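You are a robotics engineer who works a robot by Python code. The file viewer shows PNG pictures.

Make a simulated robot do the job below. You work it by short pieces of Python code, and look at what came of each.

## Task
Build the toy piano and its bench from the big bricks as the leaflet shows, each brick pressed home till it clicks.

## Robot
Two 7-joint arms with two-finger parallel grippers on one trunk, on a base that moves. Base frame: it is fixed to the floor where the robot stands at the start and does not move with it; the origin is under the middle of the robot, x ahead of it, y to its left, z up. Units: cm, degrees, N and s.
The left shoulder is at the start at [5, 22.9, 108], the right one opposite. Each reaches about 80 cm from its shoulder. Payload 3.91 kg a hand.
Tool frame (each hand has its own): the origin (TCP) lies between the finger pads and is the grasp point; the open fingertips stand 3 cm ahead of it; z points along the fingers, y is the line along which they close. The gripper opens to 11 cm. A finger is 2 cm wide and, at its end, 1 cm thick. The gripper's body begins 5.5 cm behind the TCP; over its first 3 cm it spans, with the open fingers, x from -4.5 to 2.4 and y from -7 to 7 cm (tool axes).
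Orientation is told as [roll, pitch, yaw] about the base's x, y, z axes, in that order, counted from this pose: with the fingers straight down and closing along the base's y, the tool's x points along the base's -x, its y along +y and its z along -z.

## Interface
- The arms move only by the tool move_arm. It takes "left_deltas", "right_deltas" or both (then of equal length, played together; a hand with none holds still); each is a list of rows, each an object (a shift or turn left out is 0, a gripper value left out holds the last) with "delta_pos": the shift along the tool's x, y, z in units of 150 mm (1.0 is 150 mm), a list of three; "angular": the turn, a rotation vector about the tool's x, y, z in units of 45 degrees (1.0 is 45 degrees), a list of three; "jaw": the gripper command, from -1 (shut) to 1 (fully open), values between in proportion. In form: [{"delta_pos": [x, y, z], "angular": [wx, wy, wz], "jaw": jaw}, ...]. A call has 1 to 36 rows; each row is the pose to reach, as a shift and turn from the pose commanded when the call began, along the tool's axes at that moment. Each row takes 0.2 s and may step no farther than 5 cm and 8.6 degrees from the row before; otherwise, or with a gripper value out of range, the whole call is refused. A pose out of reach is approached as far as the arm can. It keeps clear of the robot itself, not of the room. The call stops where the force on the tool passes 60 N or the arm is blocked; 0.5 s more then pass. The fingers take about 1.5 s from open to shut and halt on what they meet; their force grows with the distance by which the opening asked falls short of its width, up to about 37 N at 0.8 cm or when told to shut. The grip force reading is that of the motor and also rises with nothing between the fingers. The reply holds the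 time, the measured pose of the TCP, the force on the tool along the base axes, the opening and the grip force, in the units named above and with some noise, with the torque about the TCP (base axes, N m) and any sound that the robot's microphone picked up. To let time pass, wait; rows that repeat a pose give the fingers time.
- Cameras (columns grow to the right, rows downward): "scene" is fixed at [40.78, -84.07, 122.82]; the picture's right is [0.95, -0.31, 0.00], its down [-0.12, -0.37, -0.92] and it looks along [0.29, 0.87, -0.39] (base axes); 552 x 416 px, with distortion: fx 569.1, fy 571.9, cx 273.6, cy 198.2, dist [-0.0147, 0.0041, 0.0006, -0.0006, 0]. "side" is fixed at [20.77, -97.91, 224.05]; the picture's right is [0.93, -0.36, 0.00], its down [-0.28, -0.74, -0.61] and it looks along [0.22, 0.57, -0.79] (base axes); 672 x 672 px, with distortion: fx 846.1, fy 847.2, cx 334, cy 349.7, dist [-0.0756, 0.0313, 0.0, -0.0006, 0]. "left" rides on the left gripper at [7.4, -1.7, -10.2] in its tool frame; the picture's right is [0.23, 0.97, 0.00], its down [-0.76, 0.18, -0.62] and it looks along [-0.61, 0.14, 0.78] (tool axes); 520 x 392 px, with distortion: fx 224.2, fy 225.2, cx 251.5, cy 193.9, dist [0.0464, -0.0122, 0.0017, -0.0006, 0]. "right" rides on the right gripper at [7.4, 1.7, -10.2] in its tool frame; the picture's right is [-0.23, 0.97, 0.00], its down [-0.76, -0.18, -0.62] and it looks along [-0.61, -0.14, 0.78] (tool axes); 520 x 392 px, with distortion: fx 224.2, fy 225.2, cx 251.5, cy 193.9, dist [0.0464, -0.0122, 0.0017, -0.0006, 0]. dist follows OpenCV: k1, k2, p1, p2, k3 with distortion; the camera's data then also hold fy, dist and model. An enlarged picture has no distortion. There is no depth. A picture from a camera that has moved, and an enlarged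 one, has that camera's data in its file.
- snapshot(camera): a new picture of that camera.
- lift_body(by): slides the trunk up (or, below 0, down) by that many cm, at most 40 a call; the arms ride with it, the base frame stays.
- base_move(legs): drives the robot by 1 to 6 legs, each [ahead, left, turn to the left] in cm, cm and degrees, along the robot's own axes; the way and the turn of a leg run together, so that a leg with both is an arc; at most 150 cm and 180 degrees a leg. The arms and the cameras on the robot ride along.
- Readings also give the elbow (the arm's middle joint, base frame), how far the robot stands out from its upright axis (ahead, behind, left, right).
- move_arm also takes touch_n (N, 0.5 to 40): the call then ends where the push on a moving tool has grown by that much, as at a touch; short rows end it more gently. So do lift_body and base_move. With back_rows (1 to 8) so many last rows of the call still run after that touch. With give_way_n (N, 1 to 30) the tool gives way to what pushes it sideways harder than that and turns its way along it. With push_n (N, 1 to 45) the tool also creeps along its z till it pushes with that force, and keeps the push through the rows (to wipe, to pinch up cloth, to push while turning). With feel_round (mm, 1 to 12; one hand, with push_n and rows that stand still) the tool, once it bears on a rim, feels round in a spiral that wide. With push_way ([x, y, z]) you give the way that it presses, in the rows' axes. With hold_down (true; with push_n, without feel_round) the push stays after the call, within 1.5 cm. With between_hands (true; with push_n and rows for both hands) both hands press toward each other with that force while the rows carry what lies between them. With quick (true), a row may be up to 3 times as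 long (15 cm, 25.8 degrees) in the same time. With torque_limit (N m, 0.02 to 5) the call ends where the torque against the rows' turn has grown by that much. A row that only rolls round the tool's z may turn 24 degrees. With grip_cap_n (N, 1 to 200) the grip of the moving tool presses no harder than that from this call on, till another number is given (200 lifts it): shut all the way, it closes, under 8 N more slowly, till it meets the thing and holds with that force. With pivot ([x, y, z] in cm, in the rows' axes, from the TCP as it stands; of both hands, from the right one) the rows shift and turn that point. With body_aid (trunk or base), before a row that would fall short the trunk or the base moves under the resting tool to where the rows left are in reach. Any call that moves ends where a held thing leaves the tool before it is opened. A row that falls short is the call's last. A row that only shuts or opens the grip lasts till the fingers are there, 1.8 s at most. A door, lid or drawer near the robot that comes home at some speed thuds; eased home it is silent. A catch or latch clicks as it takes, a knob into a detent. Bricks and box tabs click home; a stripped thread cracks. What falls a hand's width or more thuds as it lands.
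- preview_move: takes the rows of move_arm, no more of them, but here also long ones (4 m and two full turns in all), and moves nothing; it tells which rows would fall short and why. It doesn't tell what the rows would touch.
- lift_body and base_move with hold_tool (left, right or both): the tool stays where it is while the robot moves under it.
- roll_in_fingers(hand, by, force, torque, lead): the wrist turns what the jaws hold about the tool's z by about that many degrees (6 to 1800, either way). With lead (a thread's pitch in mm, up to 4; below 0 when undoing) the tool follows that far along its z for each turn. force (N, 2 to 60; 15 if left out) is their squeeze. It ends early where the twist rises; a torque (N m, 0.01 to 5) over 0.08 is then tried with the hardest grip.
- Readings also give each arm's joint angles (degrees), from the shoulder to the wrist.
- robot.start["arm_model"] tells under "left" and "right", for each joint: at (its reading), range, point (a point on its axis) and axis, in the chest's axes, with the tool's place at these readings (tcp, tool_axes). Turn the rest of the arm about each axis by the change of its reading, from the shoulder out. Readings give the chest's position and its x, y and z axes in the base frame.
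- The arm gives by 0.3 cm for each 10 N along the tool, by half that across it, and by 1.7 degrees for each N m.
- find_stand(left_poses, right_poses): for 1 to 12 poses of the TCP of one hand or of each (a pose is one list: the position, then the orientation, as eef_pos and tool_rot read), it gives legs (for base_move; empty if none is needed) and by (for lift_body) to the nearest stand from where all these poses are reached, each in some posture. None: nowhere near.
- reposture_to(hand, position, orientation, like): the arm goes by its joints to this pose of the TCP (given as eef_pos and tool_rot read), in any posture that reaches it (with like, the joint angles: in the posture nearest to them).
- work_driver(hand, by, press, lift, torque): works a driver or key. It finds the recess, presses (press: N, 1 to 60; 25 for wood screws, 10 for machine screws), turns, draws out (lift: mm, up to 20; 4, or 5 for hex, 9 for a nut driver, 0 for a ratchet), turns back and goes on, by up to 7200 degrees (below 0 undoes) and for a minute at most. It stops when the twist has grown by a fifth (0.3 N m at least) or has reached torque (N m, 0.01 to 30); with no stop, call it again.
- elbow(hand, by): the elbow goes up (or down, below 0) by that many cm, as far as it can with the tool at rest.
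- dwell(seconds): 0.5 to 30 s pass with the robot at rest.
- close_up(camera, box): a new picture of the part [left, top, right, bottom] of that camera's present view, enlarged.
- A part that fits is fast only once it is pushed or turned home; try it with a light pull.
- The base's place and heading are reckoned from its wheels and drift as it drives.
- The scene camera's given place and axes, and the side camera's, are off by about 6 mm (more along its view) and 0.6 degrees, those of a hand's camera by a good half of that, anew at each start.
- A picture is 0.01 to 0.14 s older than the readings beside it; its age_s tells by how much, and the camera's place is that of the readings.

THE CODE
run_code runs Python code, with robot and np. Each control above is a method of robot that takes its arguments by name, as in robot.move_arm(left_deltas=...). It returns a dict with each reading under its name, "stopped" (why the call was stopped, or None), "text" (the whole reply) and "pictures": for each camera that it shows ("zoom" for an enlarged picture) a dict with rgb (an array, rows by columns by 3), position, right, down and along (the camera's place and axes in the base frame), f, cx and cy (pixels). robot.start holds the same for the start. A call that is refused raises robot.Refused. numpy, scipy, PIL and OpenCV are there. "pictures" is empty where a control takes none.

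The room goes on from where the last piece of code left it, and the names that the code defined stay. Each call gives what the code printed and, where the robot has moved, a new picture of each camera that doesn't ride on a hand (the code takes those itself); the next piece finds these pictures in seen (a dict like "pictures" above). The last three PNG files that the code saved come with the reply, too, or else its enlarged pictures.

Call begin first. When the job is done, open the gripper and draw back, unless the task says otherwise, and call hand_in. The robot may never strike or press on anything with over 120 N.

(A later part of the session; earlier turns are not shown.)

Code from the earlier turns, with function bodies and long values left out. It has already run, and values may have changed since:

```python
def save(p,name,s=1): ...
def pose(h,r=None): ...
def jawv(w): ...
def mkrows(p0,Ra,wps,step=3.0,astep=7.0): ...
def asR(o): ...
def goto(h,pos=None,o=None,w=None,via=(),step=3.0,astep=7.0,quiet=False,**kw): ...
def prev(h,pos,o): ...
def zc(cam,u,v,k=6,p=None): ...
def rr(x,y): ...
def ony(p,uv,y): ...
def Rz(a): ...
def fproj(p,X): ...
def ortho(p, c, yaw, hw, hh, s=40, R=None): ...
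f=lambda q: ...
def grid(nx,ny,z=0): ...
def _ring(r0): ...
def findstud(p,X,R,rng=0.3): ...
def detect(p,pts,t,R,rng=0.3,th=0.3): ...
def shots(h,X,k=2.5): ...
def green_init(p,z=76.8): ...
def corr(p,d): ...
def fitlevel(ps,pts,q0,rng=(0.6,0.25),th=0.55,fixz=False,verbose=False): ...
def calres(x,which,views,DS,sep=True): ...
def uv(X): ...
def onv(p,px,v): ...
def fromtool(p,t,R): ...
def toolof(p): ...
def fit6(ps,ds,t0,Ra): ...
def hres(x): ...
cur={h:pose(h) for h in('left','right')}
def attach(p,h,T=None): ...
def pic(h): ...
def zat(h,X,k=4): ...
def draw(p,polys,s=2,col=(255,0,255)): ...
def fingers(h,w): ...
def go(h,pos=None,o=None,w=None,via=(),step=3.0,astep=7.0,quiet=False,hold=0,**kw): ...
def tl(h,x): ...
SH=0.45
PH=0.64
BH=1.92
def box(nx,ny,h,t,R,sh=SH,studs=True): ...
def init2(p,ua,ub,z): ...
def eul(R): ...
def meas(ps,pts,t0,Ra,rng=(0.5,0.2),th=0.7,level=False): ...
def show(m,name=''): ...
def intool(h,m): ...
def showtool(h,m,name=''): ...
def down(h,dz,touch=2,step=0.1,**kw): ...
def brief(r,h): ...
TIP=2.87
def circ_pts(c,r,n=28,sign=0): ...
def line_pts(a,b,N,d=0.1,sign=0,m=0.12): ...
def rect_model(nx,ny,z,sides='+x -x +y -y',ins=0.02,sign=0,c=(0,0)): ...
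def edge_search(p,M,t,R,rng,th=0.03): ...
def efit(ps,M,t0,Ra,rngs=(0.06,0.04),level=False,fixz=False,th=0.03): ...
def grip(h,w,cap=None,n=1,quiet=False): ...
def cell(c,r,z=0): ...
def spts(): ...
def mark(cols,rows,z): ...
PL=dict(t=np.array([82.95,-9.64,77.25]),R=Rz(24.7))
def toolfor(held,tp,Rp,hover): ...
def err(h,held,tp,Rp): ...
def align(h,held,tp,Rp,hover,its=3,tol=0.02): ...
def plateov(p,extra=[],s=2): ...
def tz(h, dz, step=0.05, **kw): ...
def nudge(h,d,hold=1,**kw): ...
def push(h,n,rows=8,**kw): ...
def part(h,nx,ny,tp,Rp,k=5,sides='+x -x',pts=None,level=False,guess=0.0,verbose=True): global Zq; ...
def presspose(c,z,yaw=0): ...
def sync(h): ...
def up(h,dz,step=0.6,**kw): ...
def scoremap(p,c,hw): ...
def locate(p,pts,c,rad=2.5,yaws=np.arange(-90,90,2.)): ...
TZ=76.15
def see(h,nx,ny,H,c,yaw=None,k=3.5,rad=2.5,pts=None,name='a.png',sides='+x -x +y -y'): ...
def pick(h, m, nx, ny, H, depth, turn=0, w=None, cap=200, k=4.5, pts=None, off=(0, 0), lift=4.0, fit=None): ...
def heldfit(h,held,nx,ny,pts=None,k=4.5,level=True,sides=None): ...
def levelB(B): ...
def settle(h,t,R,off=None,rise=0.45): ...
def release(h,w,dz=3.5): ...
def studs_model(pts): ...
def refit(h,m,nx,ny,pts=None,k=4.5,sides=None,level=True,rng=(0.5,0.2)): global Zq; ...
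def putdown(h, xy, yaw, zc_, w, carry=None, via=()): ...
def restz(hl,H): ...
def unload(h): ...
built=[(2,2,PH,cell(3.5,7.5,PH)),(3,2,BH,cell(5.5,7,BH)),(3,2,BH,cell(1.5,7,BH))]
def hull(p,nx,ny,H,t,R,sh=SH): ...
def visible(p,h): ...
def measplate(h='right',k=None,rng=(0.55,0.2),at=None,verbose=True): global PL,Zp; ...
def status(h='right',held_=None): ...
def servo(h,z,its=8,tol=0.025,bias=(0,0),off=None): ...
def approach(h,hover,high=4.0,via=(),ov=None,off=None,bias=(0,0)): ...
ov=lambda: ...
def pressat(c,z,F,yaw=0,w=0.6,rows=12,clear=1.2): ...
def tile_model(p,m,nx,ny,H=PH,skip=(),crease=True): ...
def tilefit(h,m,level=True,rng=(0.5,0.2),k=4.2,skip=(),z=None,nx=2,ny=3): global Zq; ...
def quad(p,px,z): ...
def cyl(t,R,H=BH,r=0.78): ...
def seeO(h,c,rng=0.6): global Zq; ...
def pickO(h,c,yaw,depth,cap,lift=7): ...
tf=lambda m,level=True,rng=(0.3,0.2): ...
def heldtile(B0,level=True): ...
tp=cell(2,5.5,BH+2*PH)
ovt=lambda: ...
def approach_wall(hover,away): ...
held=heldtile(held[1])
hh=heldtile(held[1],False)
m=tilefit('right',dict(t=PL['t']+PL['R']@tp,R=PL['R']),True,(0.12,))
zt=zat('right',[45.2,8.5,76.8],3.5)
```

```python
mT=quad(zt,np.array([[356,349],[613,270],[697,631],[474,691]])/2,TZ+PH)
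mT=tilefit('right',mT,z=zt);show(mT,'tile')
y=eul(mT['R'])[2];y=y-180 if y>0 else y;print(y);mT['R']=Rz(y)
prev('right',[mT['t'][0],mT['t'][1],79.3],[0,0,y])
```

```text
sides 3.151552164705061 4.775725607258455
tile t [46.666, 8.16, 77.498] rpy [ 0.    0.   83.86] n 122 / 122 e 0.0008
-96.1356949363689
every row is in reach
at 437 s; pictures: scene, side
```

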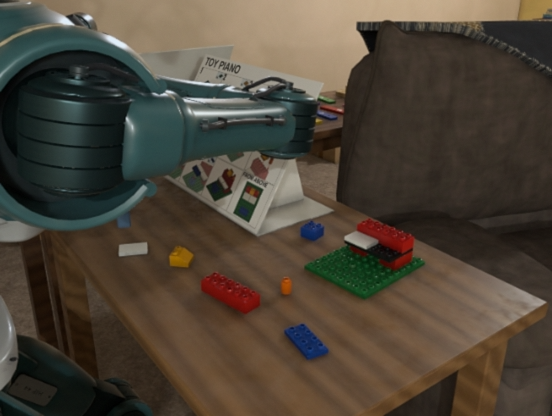

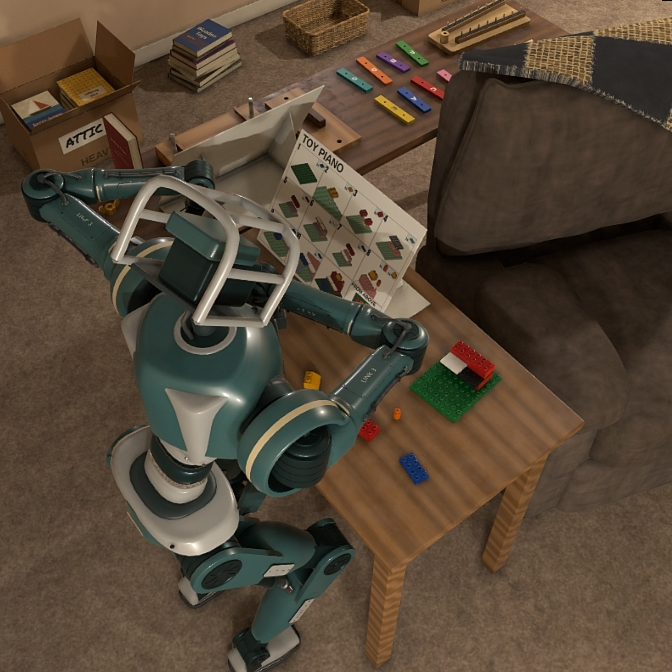

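```python
r=go('right',[mT['t'][0],mT['t'][1]+1,85],[0,0,y],hold=1);sync('right')
mT=tilefit('right',mT,rng=(0.5,));show(mT)
held=pick('right',mT,2,3,PH,0.25,w=6.2,cap=28,lift=1.5,pts=np.zeros((0,3)),fit=tf)
held=heldtile(levelB(held[1]))
```

```text
t=440.2 right pos=[46.69  9.14 85.04] rot=[ -0.1  -0.1 -96.3] F=[ 0.9 -0.6 -0.3] T=[-0.03  0.02  0.02] w=7.04 gf=0.0 stop= 
 t [46.636, 7.99, 77.478] rpy [  0.     0.   -96.38] n 198 / 198 e 0.0012
pre in tool [0.106, 0.03, 3.667] rot [ 0.    0.   -0.15]
at in tool [-0.088, -0.048, 2.244] rot [ 0.    0.   -0.19]
t=444.7 right pos=[46.66  8.04 79.58] rot=[ -0.1  -0.2 -96.3] F=[-0.21 -0.13  0.1 ] T=[-0.01  0.03  0.01] w=4.67 gf=25.4 stop= 
held in tool [-0.125, -0.011, 2.233] rot [0.18 0.23 0.15]
good 184 198 w 4.67
held in tool [-0.132, -0.011, 2.25] rot [0.   0.   0.07]
at 446 s; pictures: scene, side, a.png
```

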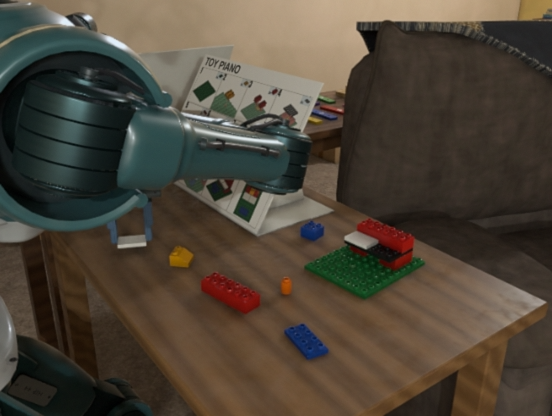

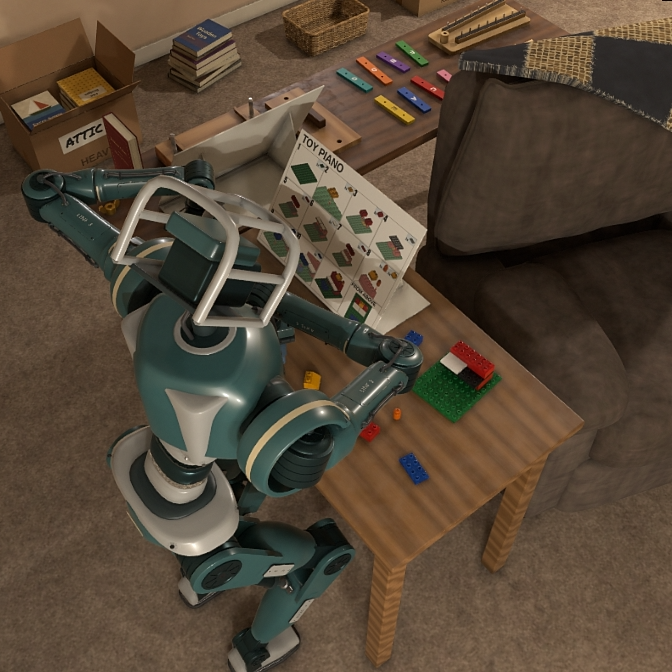

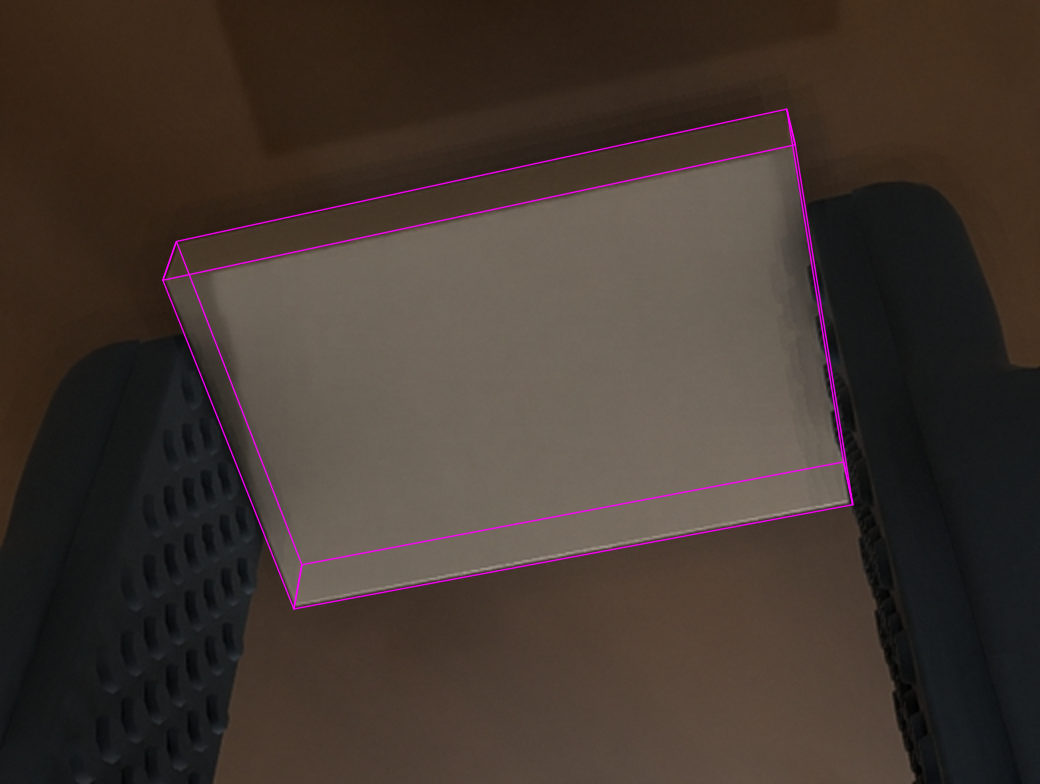

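```python
r=go('right',[47.5,7.5,84],None,step=0.8,quiet=True)
r=go('right',[62,-3,85],[0,0,-30],step=1.2,astep=4,quiet=True)
print(r['right_gripper_width']);held=heldtile(held[1])
r=go('right',[76,-11,86],[0,0,24],step=1.2,astep=4,quiet=True,hold=1);sync('right')
held=heldtile(held[1]);hh=heldtile(held[1],False)
HB=(2,3,PH);KP=1.9
tp=cell(5,5.5,BH+2*PH);Rp=np.eye(3)
approach_wall(0.85,[-0.2,-0.1,0])
held=heldtile(held[1])
ok=servo('right',0.8,bias=(0.0,-0.015),off=[-0.25,-0.15,0.7]);print(ok)
if ok:
    r=tz('right',1.0,touch_n=5);status()
    hh=heldtile(held[1],False)
save({'rgb':plateov(Zp,ovt())},'b.png')
```

```text
4.67
held in tool [-0.13, -0.018, 2.249] rot [0.   0.   0.04]
held in tool [-0.132, -0.02, 2.249] rot [0.   0.   0.06]
held in tool [-0.126, -0.023, 2.236] rot [0.34 0.09 0.22]
plate t [82.776, -9.849, 77.376] rpy [-0.14 -0.48 23.89] n 23 / 27 e 0.0075
  err [-0.477, -0.258, 1.377] [ 0.19 -0.16  0.1 ] n 25 / 28
  err [-0.128, -0.115, 0.981] [ 0.02 -0.39 -0.23] n 26 / 28
held in tool [-0.141, -0.025, 2.268] rot [-0.    0.    0.01]
  err [-0.118, -0.118, 0.961] [ 0.01 -0.38 -0.29] n 26 / 28
  err [-0.046, -0.135, 0.889] [-0.03  0.    0.18] n 25 / 27
  err [0.022, 0.003, 0.851] [-0.    0.03  0.17] n 24 / 27
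  err [-0.059, 0.037, 0.783] [0.   0.   0.13] n 25 / 28
  err [-0.046, -0.011, 0.75] [-0.    0.05  0.12] n 25 / 28
  err [0.106, -0.062, 0.679] [0.   0.   0.05] n 24 / 27
  err [-0.005, -0.031, 0.812] [ 0.08 -0.13  0.05] n 25 / 27
True
t=475.9 right pos=[ 85.04 -11.16  83.  ] rot=[-0.3  0.1 24.4] F=[-0.4 -0.3 -1.4] T=[0.   0.02 0.02] w=4.67 gf=25.4 stop=stopped in row 17 (right hand): the force on the tool changed by as much as was asked; the commanded pose now  
  err [0.037, -0.007, 0.238] [ 0.1  -0.08  0.04] n 24 / 27
held in tool [-0.123, -0.038, 2.138] rot [0.69 0.83 0.36]
at 476 s; pictures: scene, side, a.png, b.png
```

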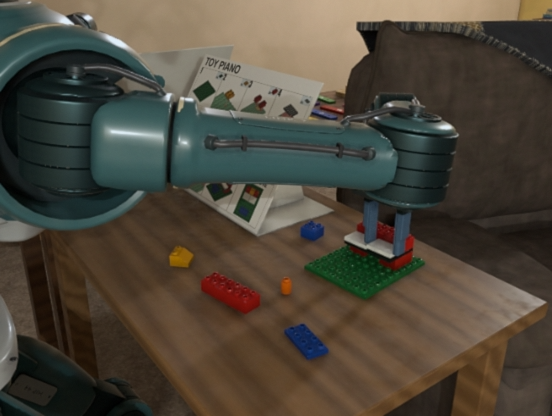

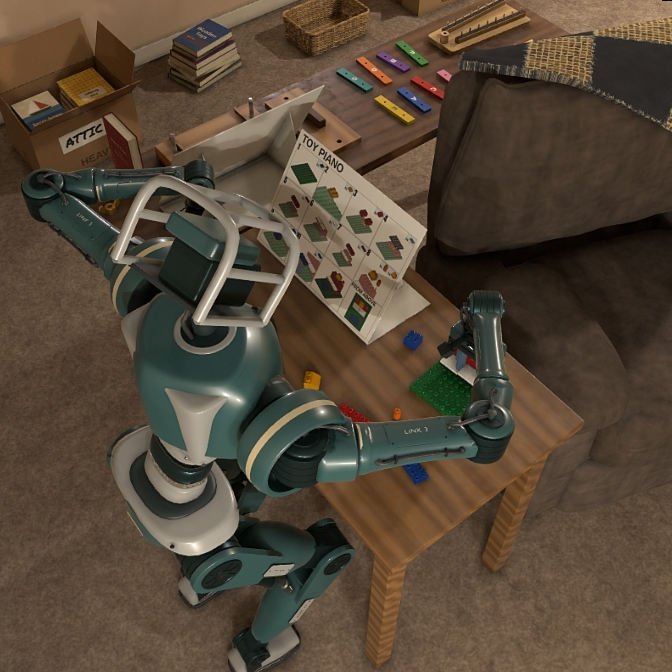

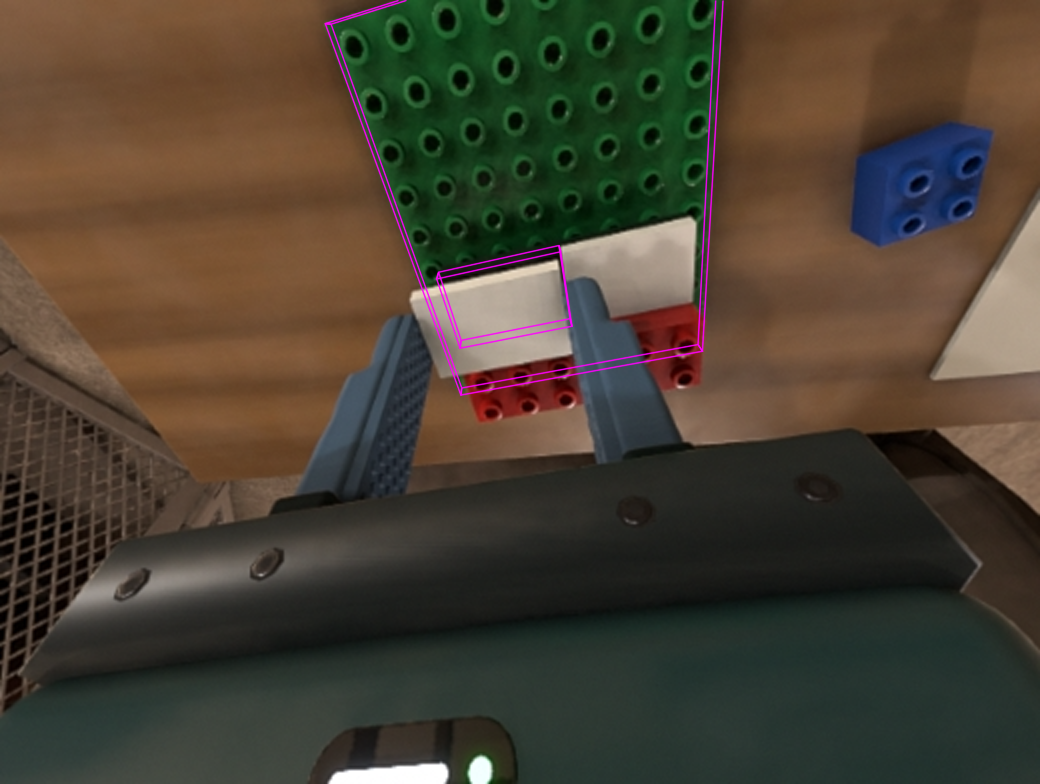

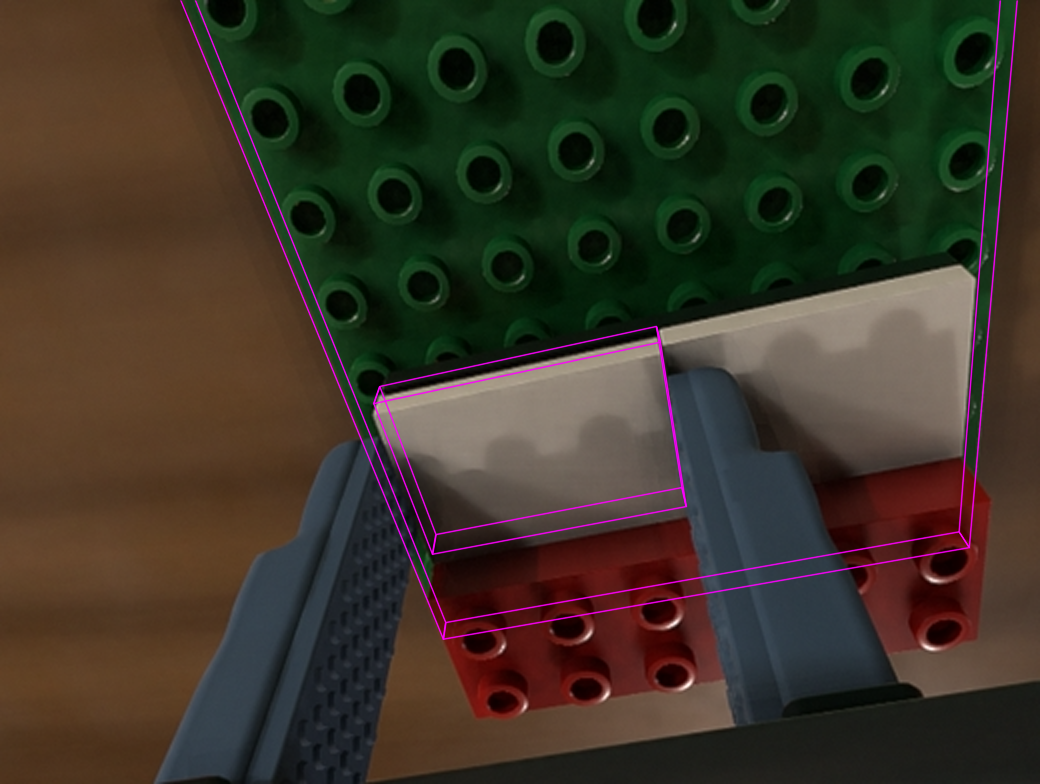

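```python
grip('right',5.6,quiet=True);up('right',1.5,step=0.4);HB=None
mark([4,5,6],[5,6],None);built.append((2,3,PH,tp))
measplate()
m=tilefit('right',dict(t=PL['t']+PL['R']@(tp+[0,0,0.33]),R=PL['R']),True,(0.12,),skip=('+y',));d=PL['R'].T@(m['t']-PL['t'])-tp;print(d,eul(PL['R'].T@m['R']))
save({'rgb':draw(Zq,ovt())},'a.png')
if np.abs(d[:2]).max()<0.09:
    grip('right',0.8,quiet=True)
    t,R=presspose(cell(5,5.5)+[0.1,0,0],BH+2*PH-SH+0.8);r=go('right',t,R,step=0.4,touch_n=4,quiet=True)
    r=tz('right',0.9,step=0.08,touch_n=4)
    r=push('right',26,14)
    measplate(verbose=False);print('  tip rel',PL['R'].T@(tl('right',[0,0,TIP])-PL['t'])-tp+[0,0,SH])
    up('right',2.4,step=0.5)
    r=go('right',cur['right'][0]+PL['R']@[-0.8,2.4,3],w=11,hold=3,quiet=True)
    measplate()
    Zq=zat('right',PL['t']+PL['R']@cell(3.5,5.5,2.5),3)
    save(Zq,'b.png',2)
```

```text
plate t [82.747, -9.735, 77.246] rpy [-0.45  0.13 24.49] n 25 / 26 e 0.0102
[0.02 0.01 0.35] [-0.   -0.    0.03]
t=482.7 right pos=[ 85.44 -11.12  83.17] rot=[-0.4  0.  24.5] F=[ 0.1 -0.7  0.1] T=[ 0.    0.04 -0.04] w=0.68 gf=0.0 stop=stopped in row 10 (right hand): the force on the tool changed by as much as was asked; the commanded pose now  
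t=485.7 right pos=[ 85.42 -11.    82.84] rot=[-0.2  0.1 24.3] F=[-3.55 -4.62 22.3 ] T=[-0.13  0.12 -0.01] w=0.67 gf=0.1 stop= {'heard': 'click'}
  tip rel [ 0.18  0.03 -0.1 ]
plate t [82.758, -9.572, 77.361] rpy [-0.16  0.58 24.4 ] n 36 / 38 e 0.0133
at 489 s; pictures: scene, side, a.png, b.png
```

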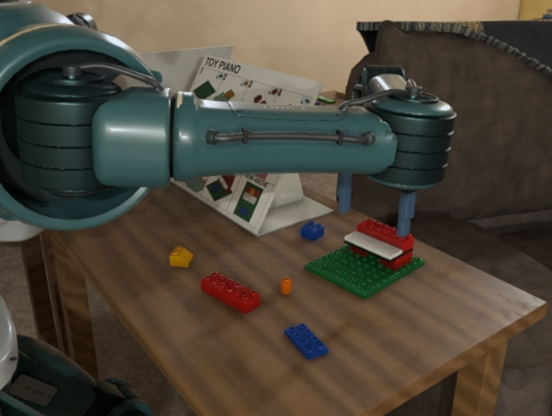

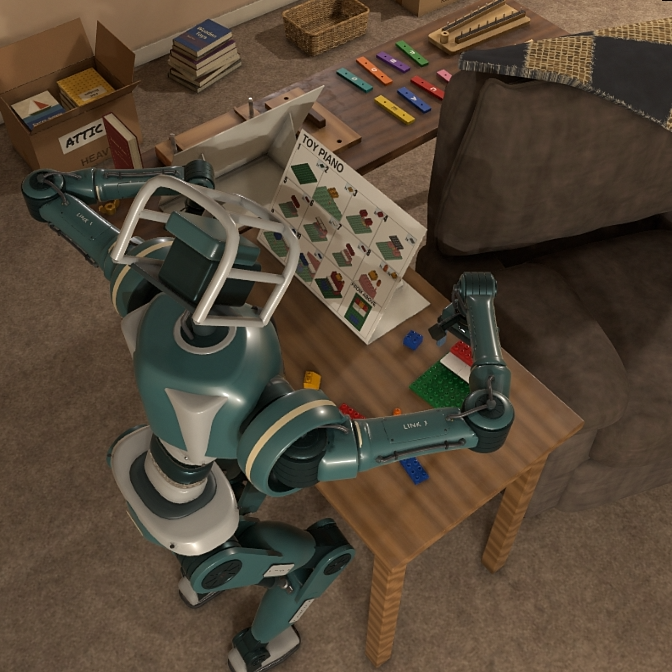

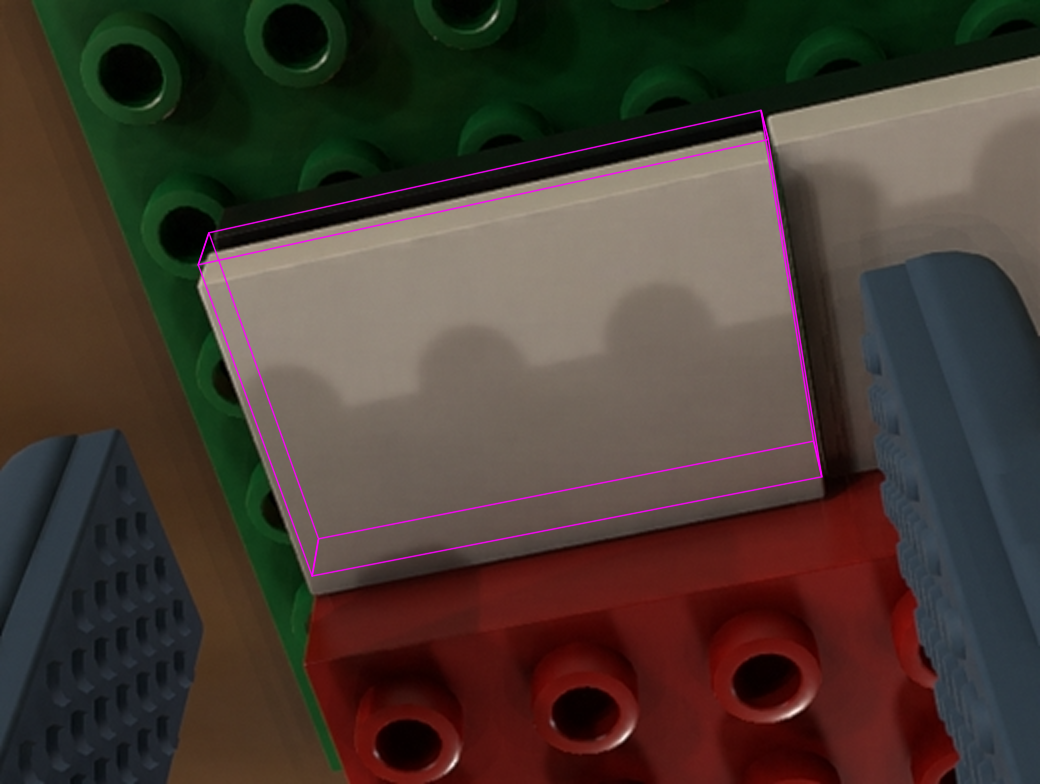

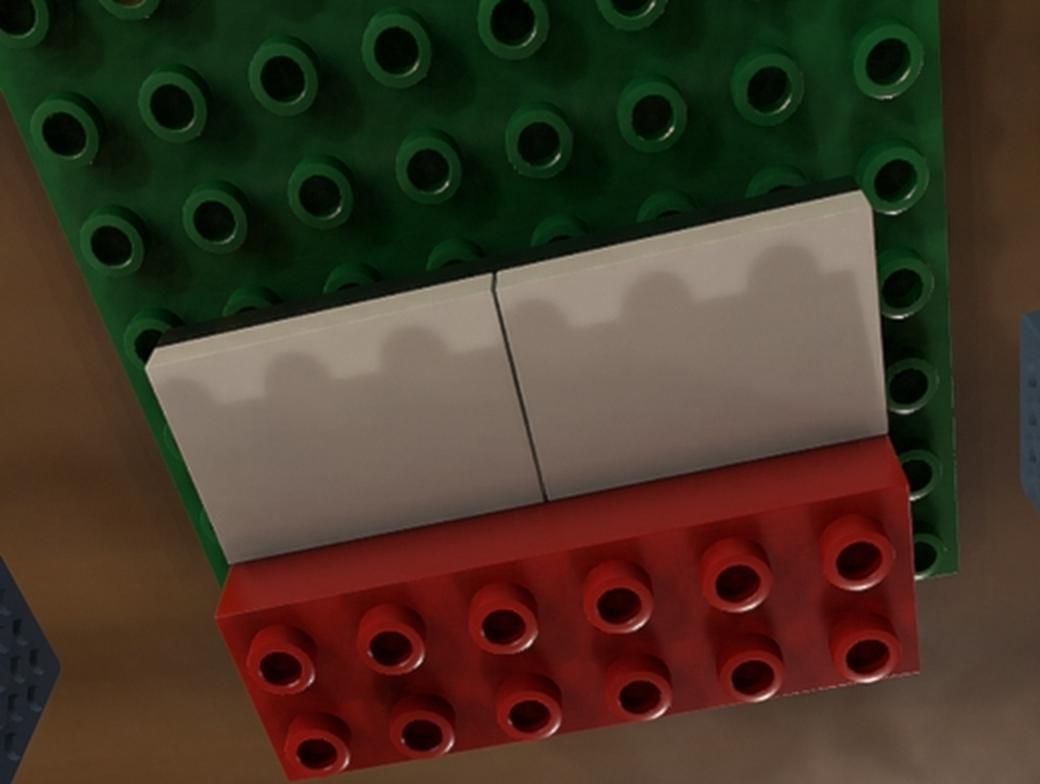

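```python
sync('right')
r=go('right',[58,-12.6,86.5],[0,0,30],w=11,via=[([72,-11,89],[0,0,27])],hold=1);sync('right')
mR=see('right',2,6,BH,[59,-11.9],yaw=30,k=2.6,name=None)
held=pick('right',mR,2,6,BH,1.3,w=11,k=2.8,lift=7)
held=heldfit('right',(held[0],levelB(held[1])),2,6,k=2.8)
HB=(2,6,BH);KP=1.7;AT=[2.5,0,3]
tp=cell(3.5,7.5,3*BH+PH);Rp=np.eye(3)
ok=approach('right',0.75,ov=ov,high=3.0,bias=(0.03,0.01),via=[([72,-11,88.5],[0,0,26])]);print(ok)
if ok:
    r=tz('right',1.0,touch_n=6);status()
save({'rgb':plateov(Zp,ov())},'b.png')
```

```text
t=491.0 right pos=[ 57.91 -12.68  86.4 ] rot=[ 0.3 -0.3 30.2] F=[ 0.7 -0.6  1.2] T=[-0.04  0.02 -0.01] w=10.93 gf=0.1 stop= 
score 1.11 seen t [59.147, -11.998, 78.553] rpy [ 0.   -0.   30.11] n 599 / 842 e 0.0075
pre in tool [0.043, 0.047, 3.723] rot [ 0.   -0.   -0.17]
at in tool [0.019, 0.017, 1.188] rot [ 0.  -0.   0.4]
t=495.9 right pos=[ 59.07 -11.92  79.62] rot=[-0.1  0.2 29.8] F=[ 0.01 -0.04 -0.16] T=[ 0.01 -0.03  0.04] w=9.44 gf=36.7 stop= 
held in tool [0.008, -0.018, 1.191] rot [ 0.06 -0.2   0.36]
good 578 644 w 9.44
held in tool [0.01, -0.019, 1.19] rot [ 0.   -0.    0.32]
plate t [82.778, -9.704, 77.179] rpy [ 0.51 -1.09 24.66] n 15 / 15 e 0.0056
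  err [0.02, -0.063, 1.335] [ 0.19 -0.22  0.23] n 15 / 15
  err [-0.062, -0.043, 0.685] [-0.14  0.14 -0.16] n 15 / 15
  err [-0.023, 0.09, 0.765] [-0.15 -0.01 -0.09] n 15 / 15
  err [0.044, -0.007, 0.812] [-0.08  0.03 -0.07] n 15 / 15
True
t=512.9 right pos=[87.15 -7.63 85.19] rot=[ 0.1 -0.5 24.1] F=[-0.3  0.2  1.4] T=[-0.02  0.01  0.02] w=9.44 gf=36.5 stop=stopped in row 17 (right hand): the force on the tool changed by as much as was asked; the commanded pose now  
  err [0.076, 0.039, 0.298] [-0.16 -0.12  0.03] n 14 / 14
at 513 s; pictures: scene, side, a.png, b.png
```

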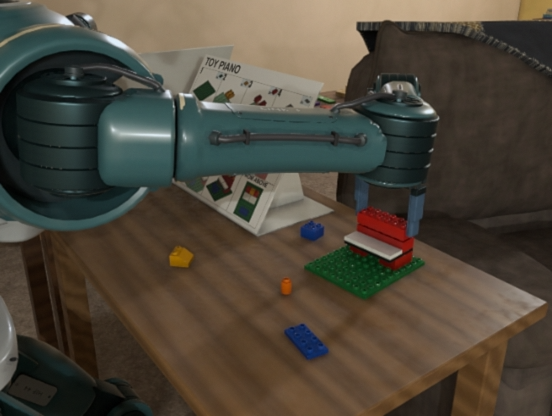

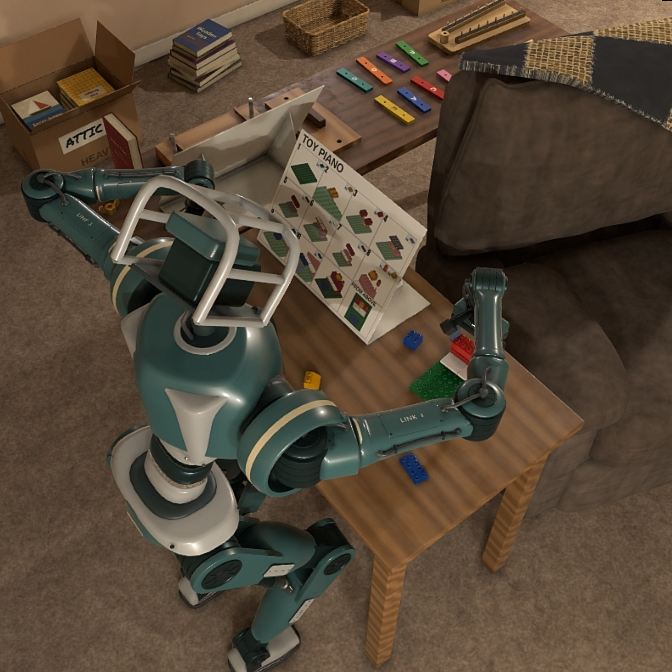

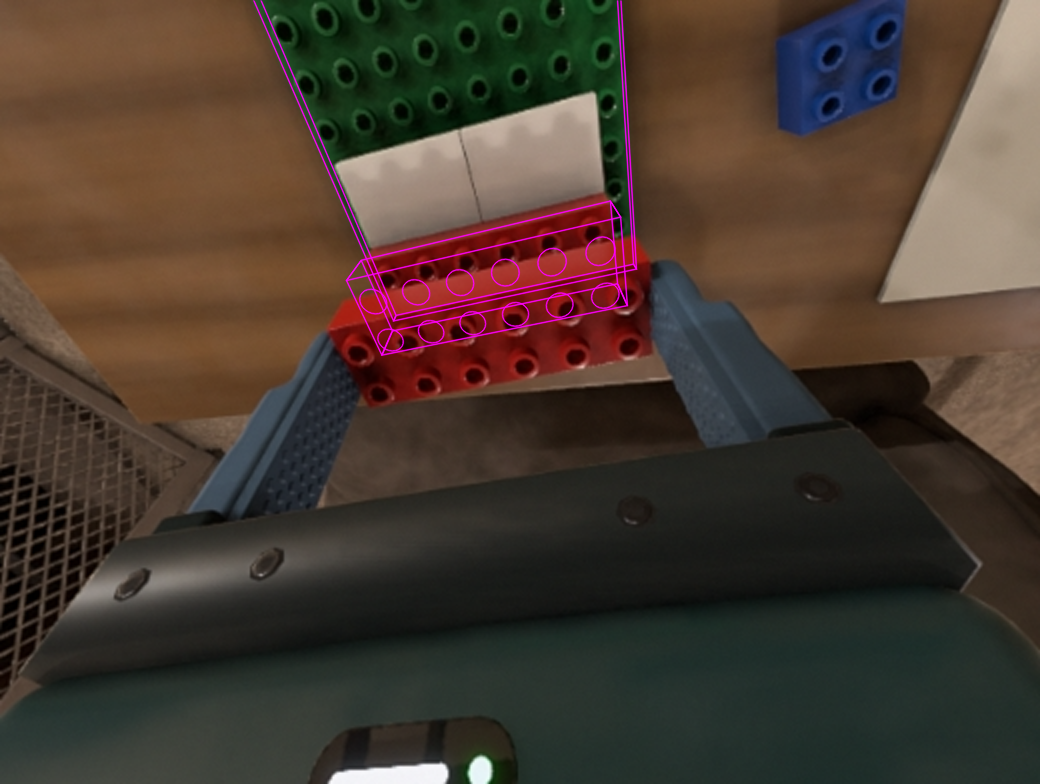

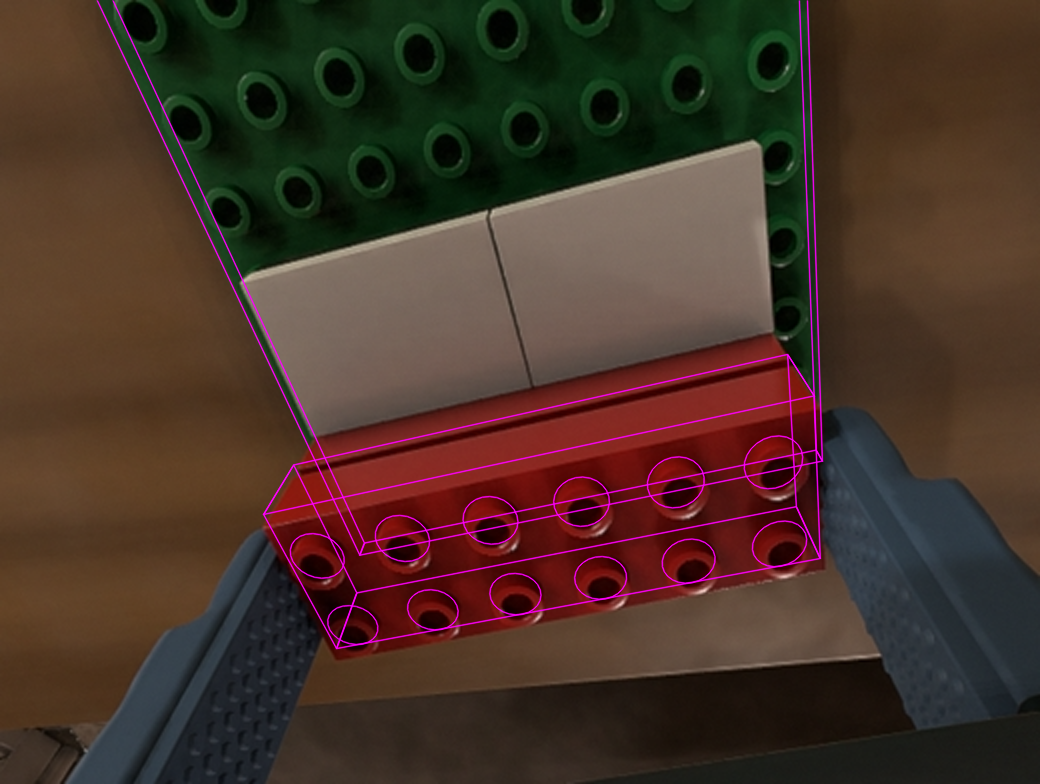

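```python
r=push('right',36,15)
d,e=status()
if r.get('heard')=='click':
    release('right',11,dz=3.5);HB=None
    built.append((2,6,BH,tp));mark(range(1,7),[7,8],3*BH+PH)
    measplate()
    m,d,e=part('right',2,6,tp,Rp,k=2.8,sides=None)
    save({'rgb':draw(Zq,box(2,6,BH,PL['t']+PL['R']@tp,PL['R']),2)},'b.png')
    r=go('right',[53,1.5,86],[0,0,-20],w=7,via=[([76,-9,91],[0,0,20])],hold=1);sync('right')
    save(pic('right'),'c.png',2)
    zt=zat('right',[54,1.7,77.5],5);save(zt,'a.png',2)
```

```text
t=516.0 right pos=[87.11 -7.55 84.76] rot=[ 0.  -0.9 24.1] F=[-3.54 -5.   29.58] T=[-0.27  0.21  0.07] w=9.44 gf=36.9 stop= {'heard': 'click'}
  err [0.133, 0.041, -0.13] [-0.22 -0.26  0.01] n 14 / 14
  unload [35.59, 14.44, 4.09, 2.61, 1.66]
plate t [82.744, -9.645, 77.16] rpy [-0.18  0.48 24.38] n 25 / 27 e 0.0074
  part off [0.008, 0.014, 0.017] [ 0.01 -0.12  0.01] 534 / 635
t=527.0 right pos=[53.09  1.63 85.93] rot=[  0.   -0.1 -20.1] F=[-0.3  0.1 -0.6] T=[ 0.01  0.03 -0.03] w=7.02 gf=0.1 stop=
at 527 s; pictures: scene, side, b.png, c.png, a.png
```

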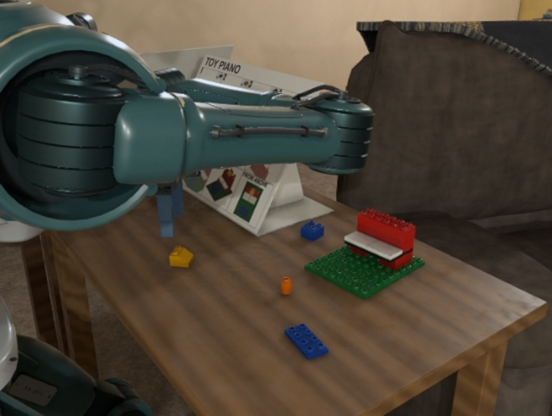

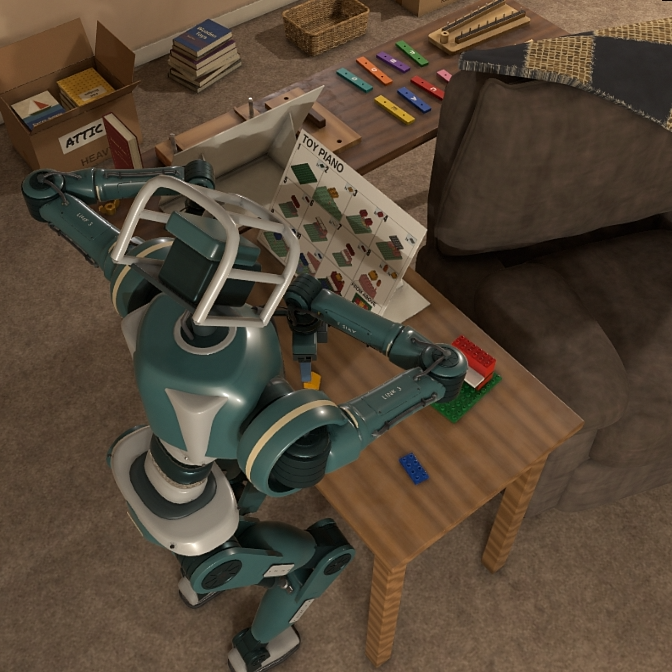

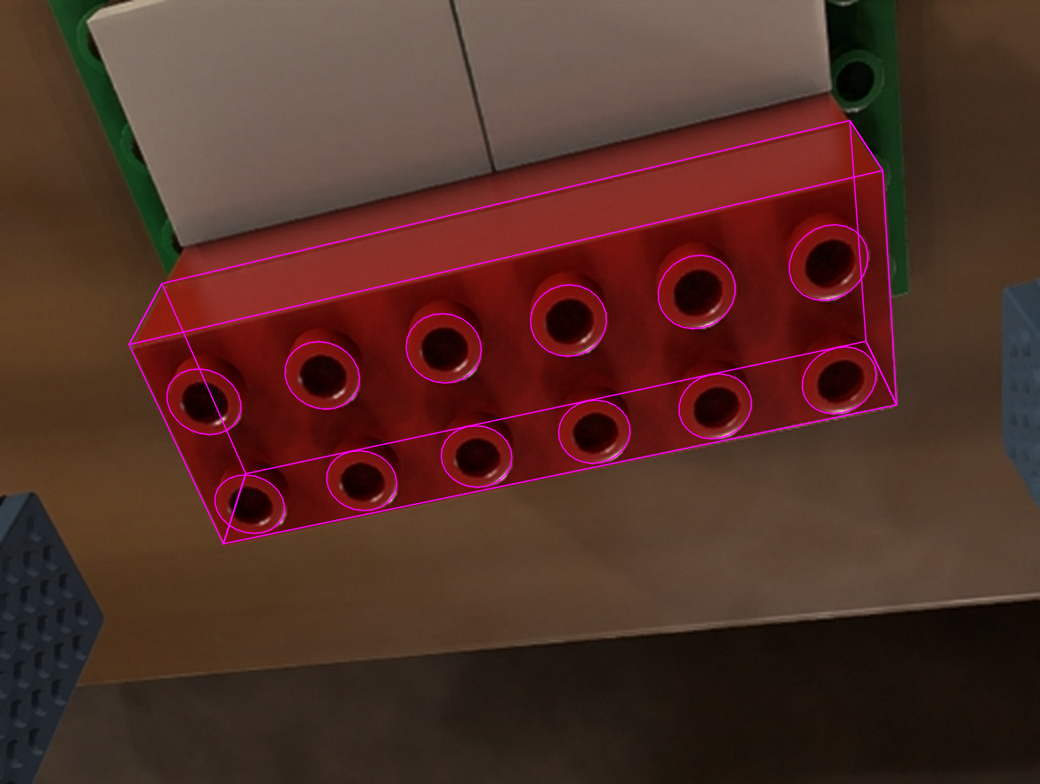

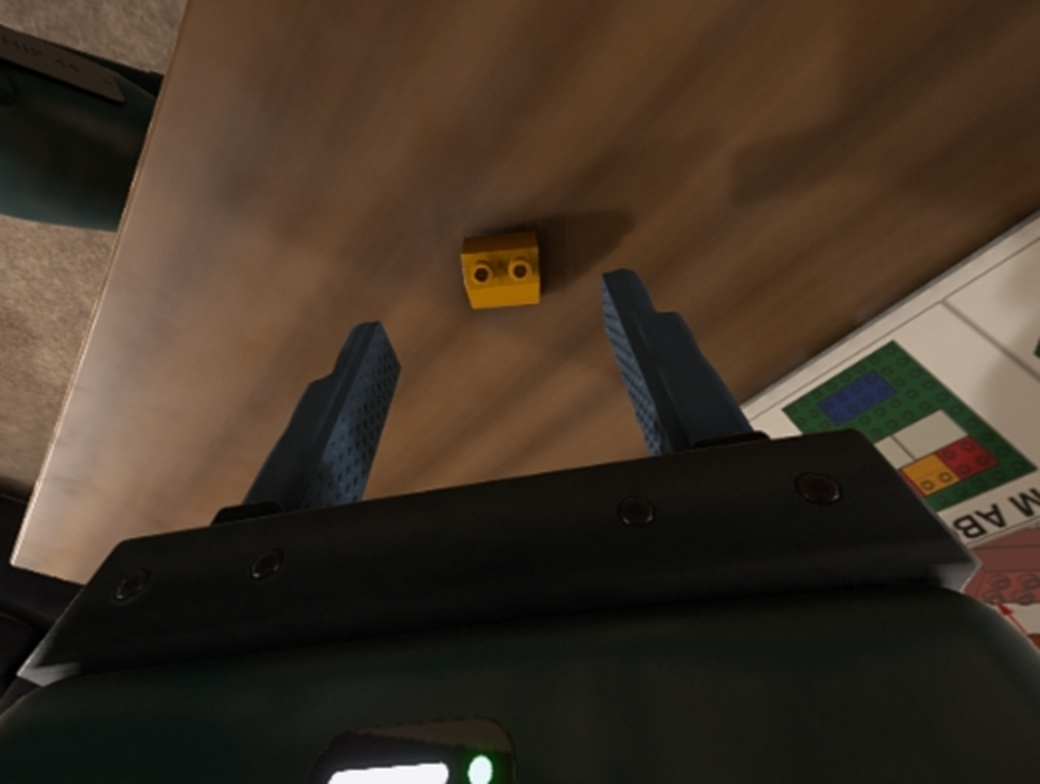

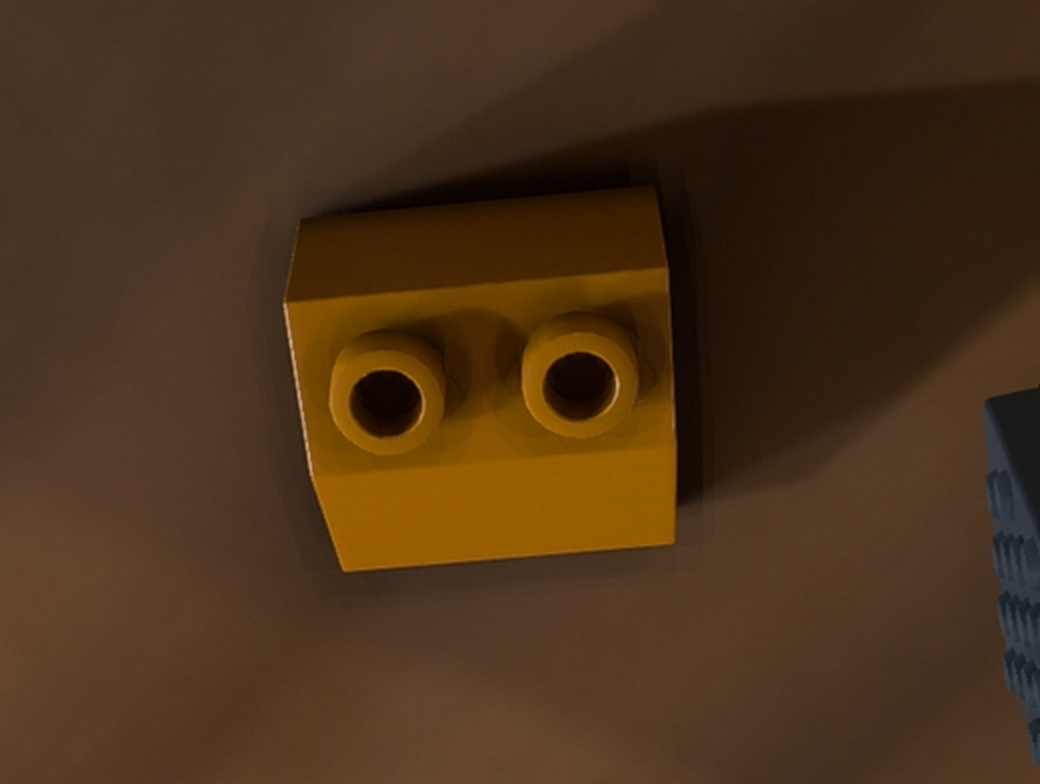

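```python
SP=np.array([[0.8,0.8,0],[0.8,-0.8,0]])
def slope_model(p,m):
    c=m['R'].T@(p['position']-m['t']);o=[studs_model(SP)]
    zt_=-SH+0.01;zb=-SH-BH+0.03
    o.append(line_pts([1.57,-1.57,zt_],[1.57,1.57,zt_],[1,0,0]))
    o.append(line_pts([1.575,-1.57,zb],[1.575,1.57,zb],[1,0,0]) if c[0]>0 else line_pts([-1.575,-1.57,zb],[-1.575,1.57,zb],[-1,0,0]))
    for s_ in(1,-1): o.append(line_pts([0,s_*1.57,zt_],[1.57,s_*1.57,zt_],[0,s_,0]))
    return np.concatenate(o)
def slopefit(m,level=True,rng=(0.5,0.2),z=None):
    global Zq
    Zq=z or zat('right',m['t']-[0,0,1.0],5)
    m2=meas([Zq],SP,m['t'],m['R'],rng=rng,th=0.4,level=True)
    if m2 is not None and abs(m2['t'][2]-m['t'][2])<0.4 and z is not None: m=m2
    elif m2 is not None:
        o=[findstud(Zq,m['t']+m['R']@x,m['R'],rng[0]) for x in SP];o=[a[2] for a in o if a is not None and a[1]>0.4]
        m=dict(t=m['t']+m['R']@np.r_[np.mean(o,0),0],R=m['R'])
    return efit([Zq],slope_model(Zq,m),m['t'],m['R'],rngs=(0.12,0.06,0.04),level=level)
a,b,_=init2(zt,[387/2,402/2],[580/2,386/2],TZ+BH+SH);d=b-a;y=np.degrees(np.arctan2(d[1],d[0]))+90;print(np.linalg.norm(d),y)
mS=dict(t=(a+b)/2-Rz(y)@[0.8,0,0],R=Rz(y));mS=slopefit(mS,z=zt);show(mS)
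save({'rgb':draw(zt,box(2,2,BH,mS['t'],mS['R']))},'b.png')
r=go('right',[54,2,86],[0,0,-110],quiet=False)
prev('right',[mS['t'][0],mS['t'][1],80],[0,0,y])
```

```text
1.6036850512942362 152.07086665615057
 t [54.132, 1.284, 78.625] rpy [  0.    -0.   152.46] n 169 / 192 e 0.0049
t=530.1 right pos=[53.88  2.04 86.1 ] rot=[  -0.2   -0.4 -110.1] F=[-0.1  0.9  0.7] T=[-0.02 -0.01 -0.02] w=7.02 gf=0.0 stop= 
every row is in reach
at 530 s; pictures: scene, side, b.png
```

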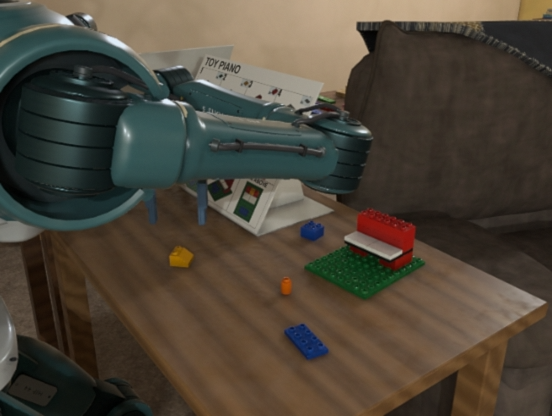

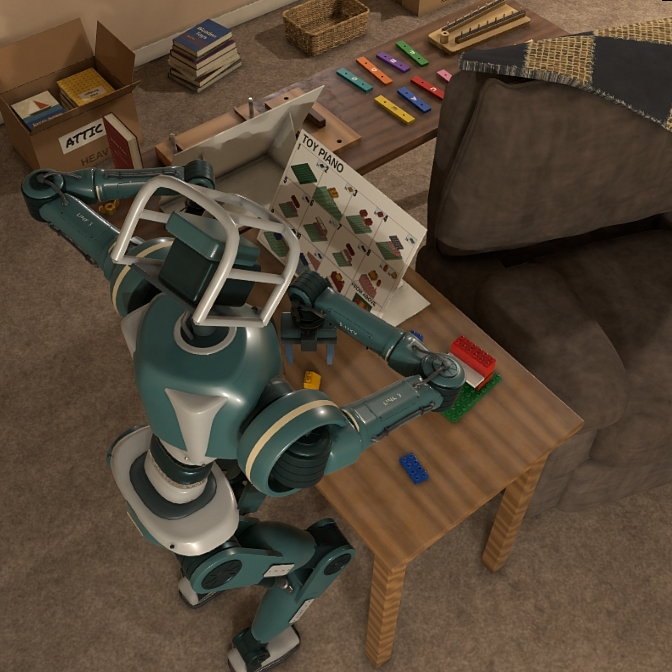

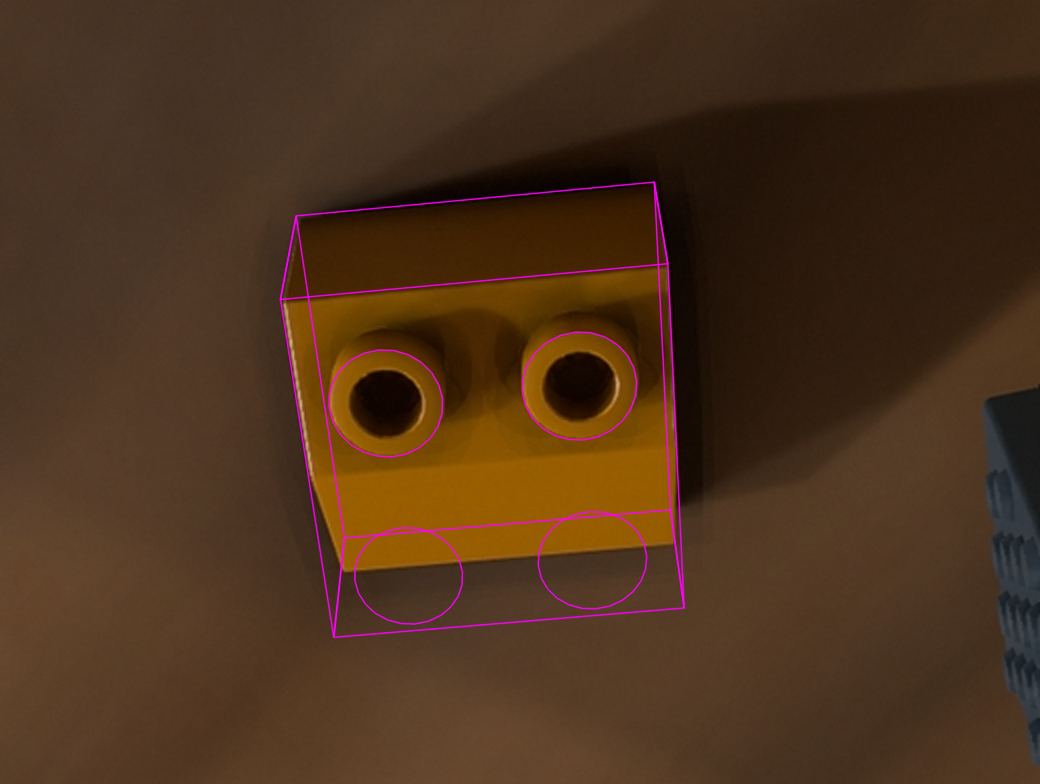

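```python
r=go('right',[mS['t'][0]+0.5,mS['t'][1],85.5],[0,0,y],hold=1);sync('right')
mS=slopefit(mS,rng=(0.6,0.2));show(mS)
held=pick('right',mS,2,2,BH,1.25,w=4.8,lift=7,off=(0.2,0),pts=SP,fit=slopefit)
r=go('right',[62,-5,89],[0,0,-95],quiet=True)
r=go('right',[75,-11,90],[0,0,24.4],quiet=True,hold=1);sync('right')
m=slopefit(dict(t=tl('right',held[0]),R=cur['right'][1]@levelB(held[1])),rng=(0.3,0.2));showtool('right',m,'held');held=intool('right',m)
save({'rgb':draw(Zq,box(2,2,BH,m['t'],m['R']))},'c.png')
HB=(2,2,BH);KP=1.8;AT=[1.5,0,3]
tp=cell(3.5,7.5,4*BH+PH);Rp=np.eye(3)
ok=approach('right',0.75,ov=ov,high=3.0,bias=(0.02,0.01));print(ok)
if ok:
    r=tz('right',1.0,touch_n=5);status()
save({'rgb':plateov(Zp,ov())},'b.png')
```

```text
t=533.3 right pos=[54.52  1.23 85.45] rot=[  0.1  -0.2 151.9] F=[ 0.   0.1 -0.2] T=[ 0.03  0.02 -0.01] w=7.02 gf=0.0 stop= 
 t [54.014, 1.263, 78.489] rpy [  0.    -0.   152.55] n 155 / 192 e 0.0057
pre in tool [0.087, -0.004, 3.514] rot [-0.   -0.   -0.24]
at in tool [0.233, -0.008, 1.271] rot [-0.  -0.  -0.3]
t=537.9 right pos=[53.8   1.47 79.77] rot=[ -0.2   0.4 152.3] F=[-0.33  0.21  0.19] T=[ 0.01 -0.01  0.  ] w=3.06 gf=36.7 stop= 
held in tool [0.239, -0.018, 1.264] rot [-0.07 -0.61 -0.04]
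good 160 192 w 3.06
held in tool [0.242, -0.016, 1.246] rot [ 0.   -0.    0.27]
plate t [82.622, -9.603, 77.147] rpy [ 0.16  0.54 24.02] n 13 / 13 e 0.0047
  err [-0.062, -0.004, 1.366] [-0.03  0.27 -0.22] n 13 / 13
  err [-0.029, 0.049, 0.661] [0.24 0.16 0.07] n 13 / 14
  err [0.03, -0.0, 0.787] [-0.09 -0.27 -0.06] n 13 / 13
True
t=559.1 right pos=[87.49 -7.49 87.19] rot=[-0.2  0.2 24. ] F=[-0.3 -0.3 -0.1] T=[-0.04 -0.03  0.01] w=3.06 gf=37.1 stop=stopped in row 16 (right hand): the force on the tool changed by as much as was asked; the commanded pose now  
  err [0.009, 0.016, 0.307] [-0.09 -0.29  0.05] n 11 / 12
at 559 s; pictures: scene, side, c.png, a.png, b.png
```

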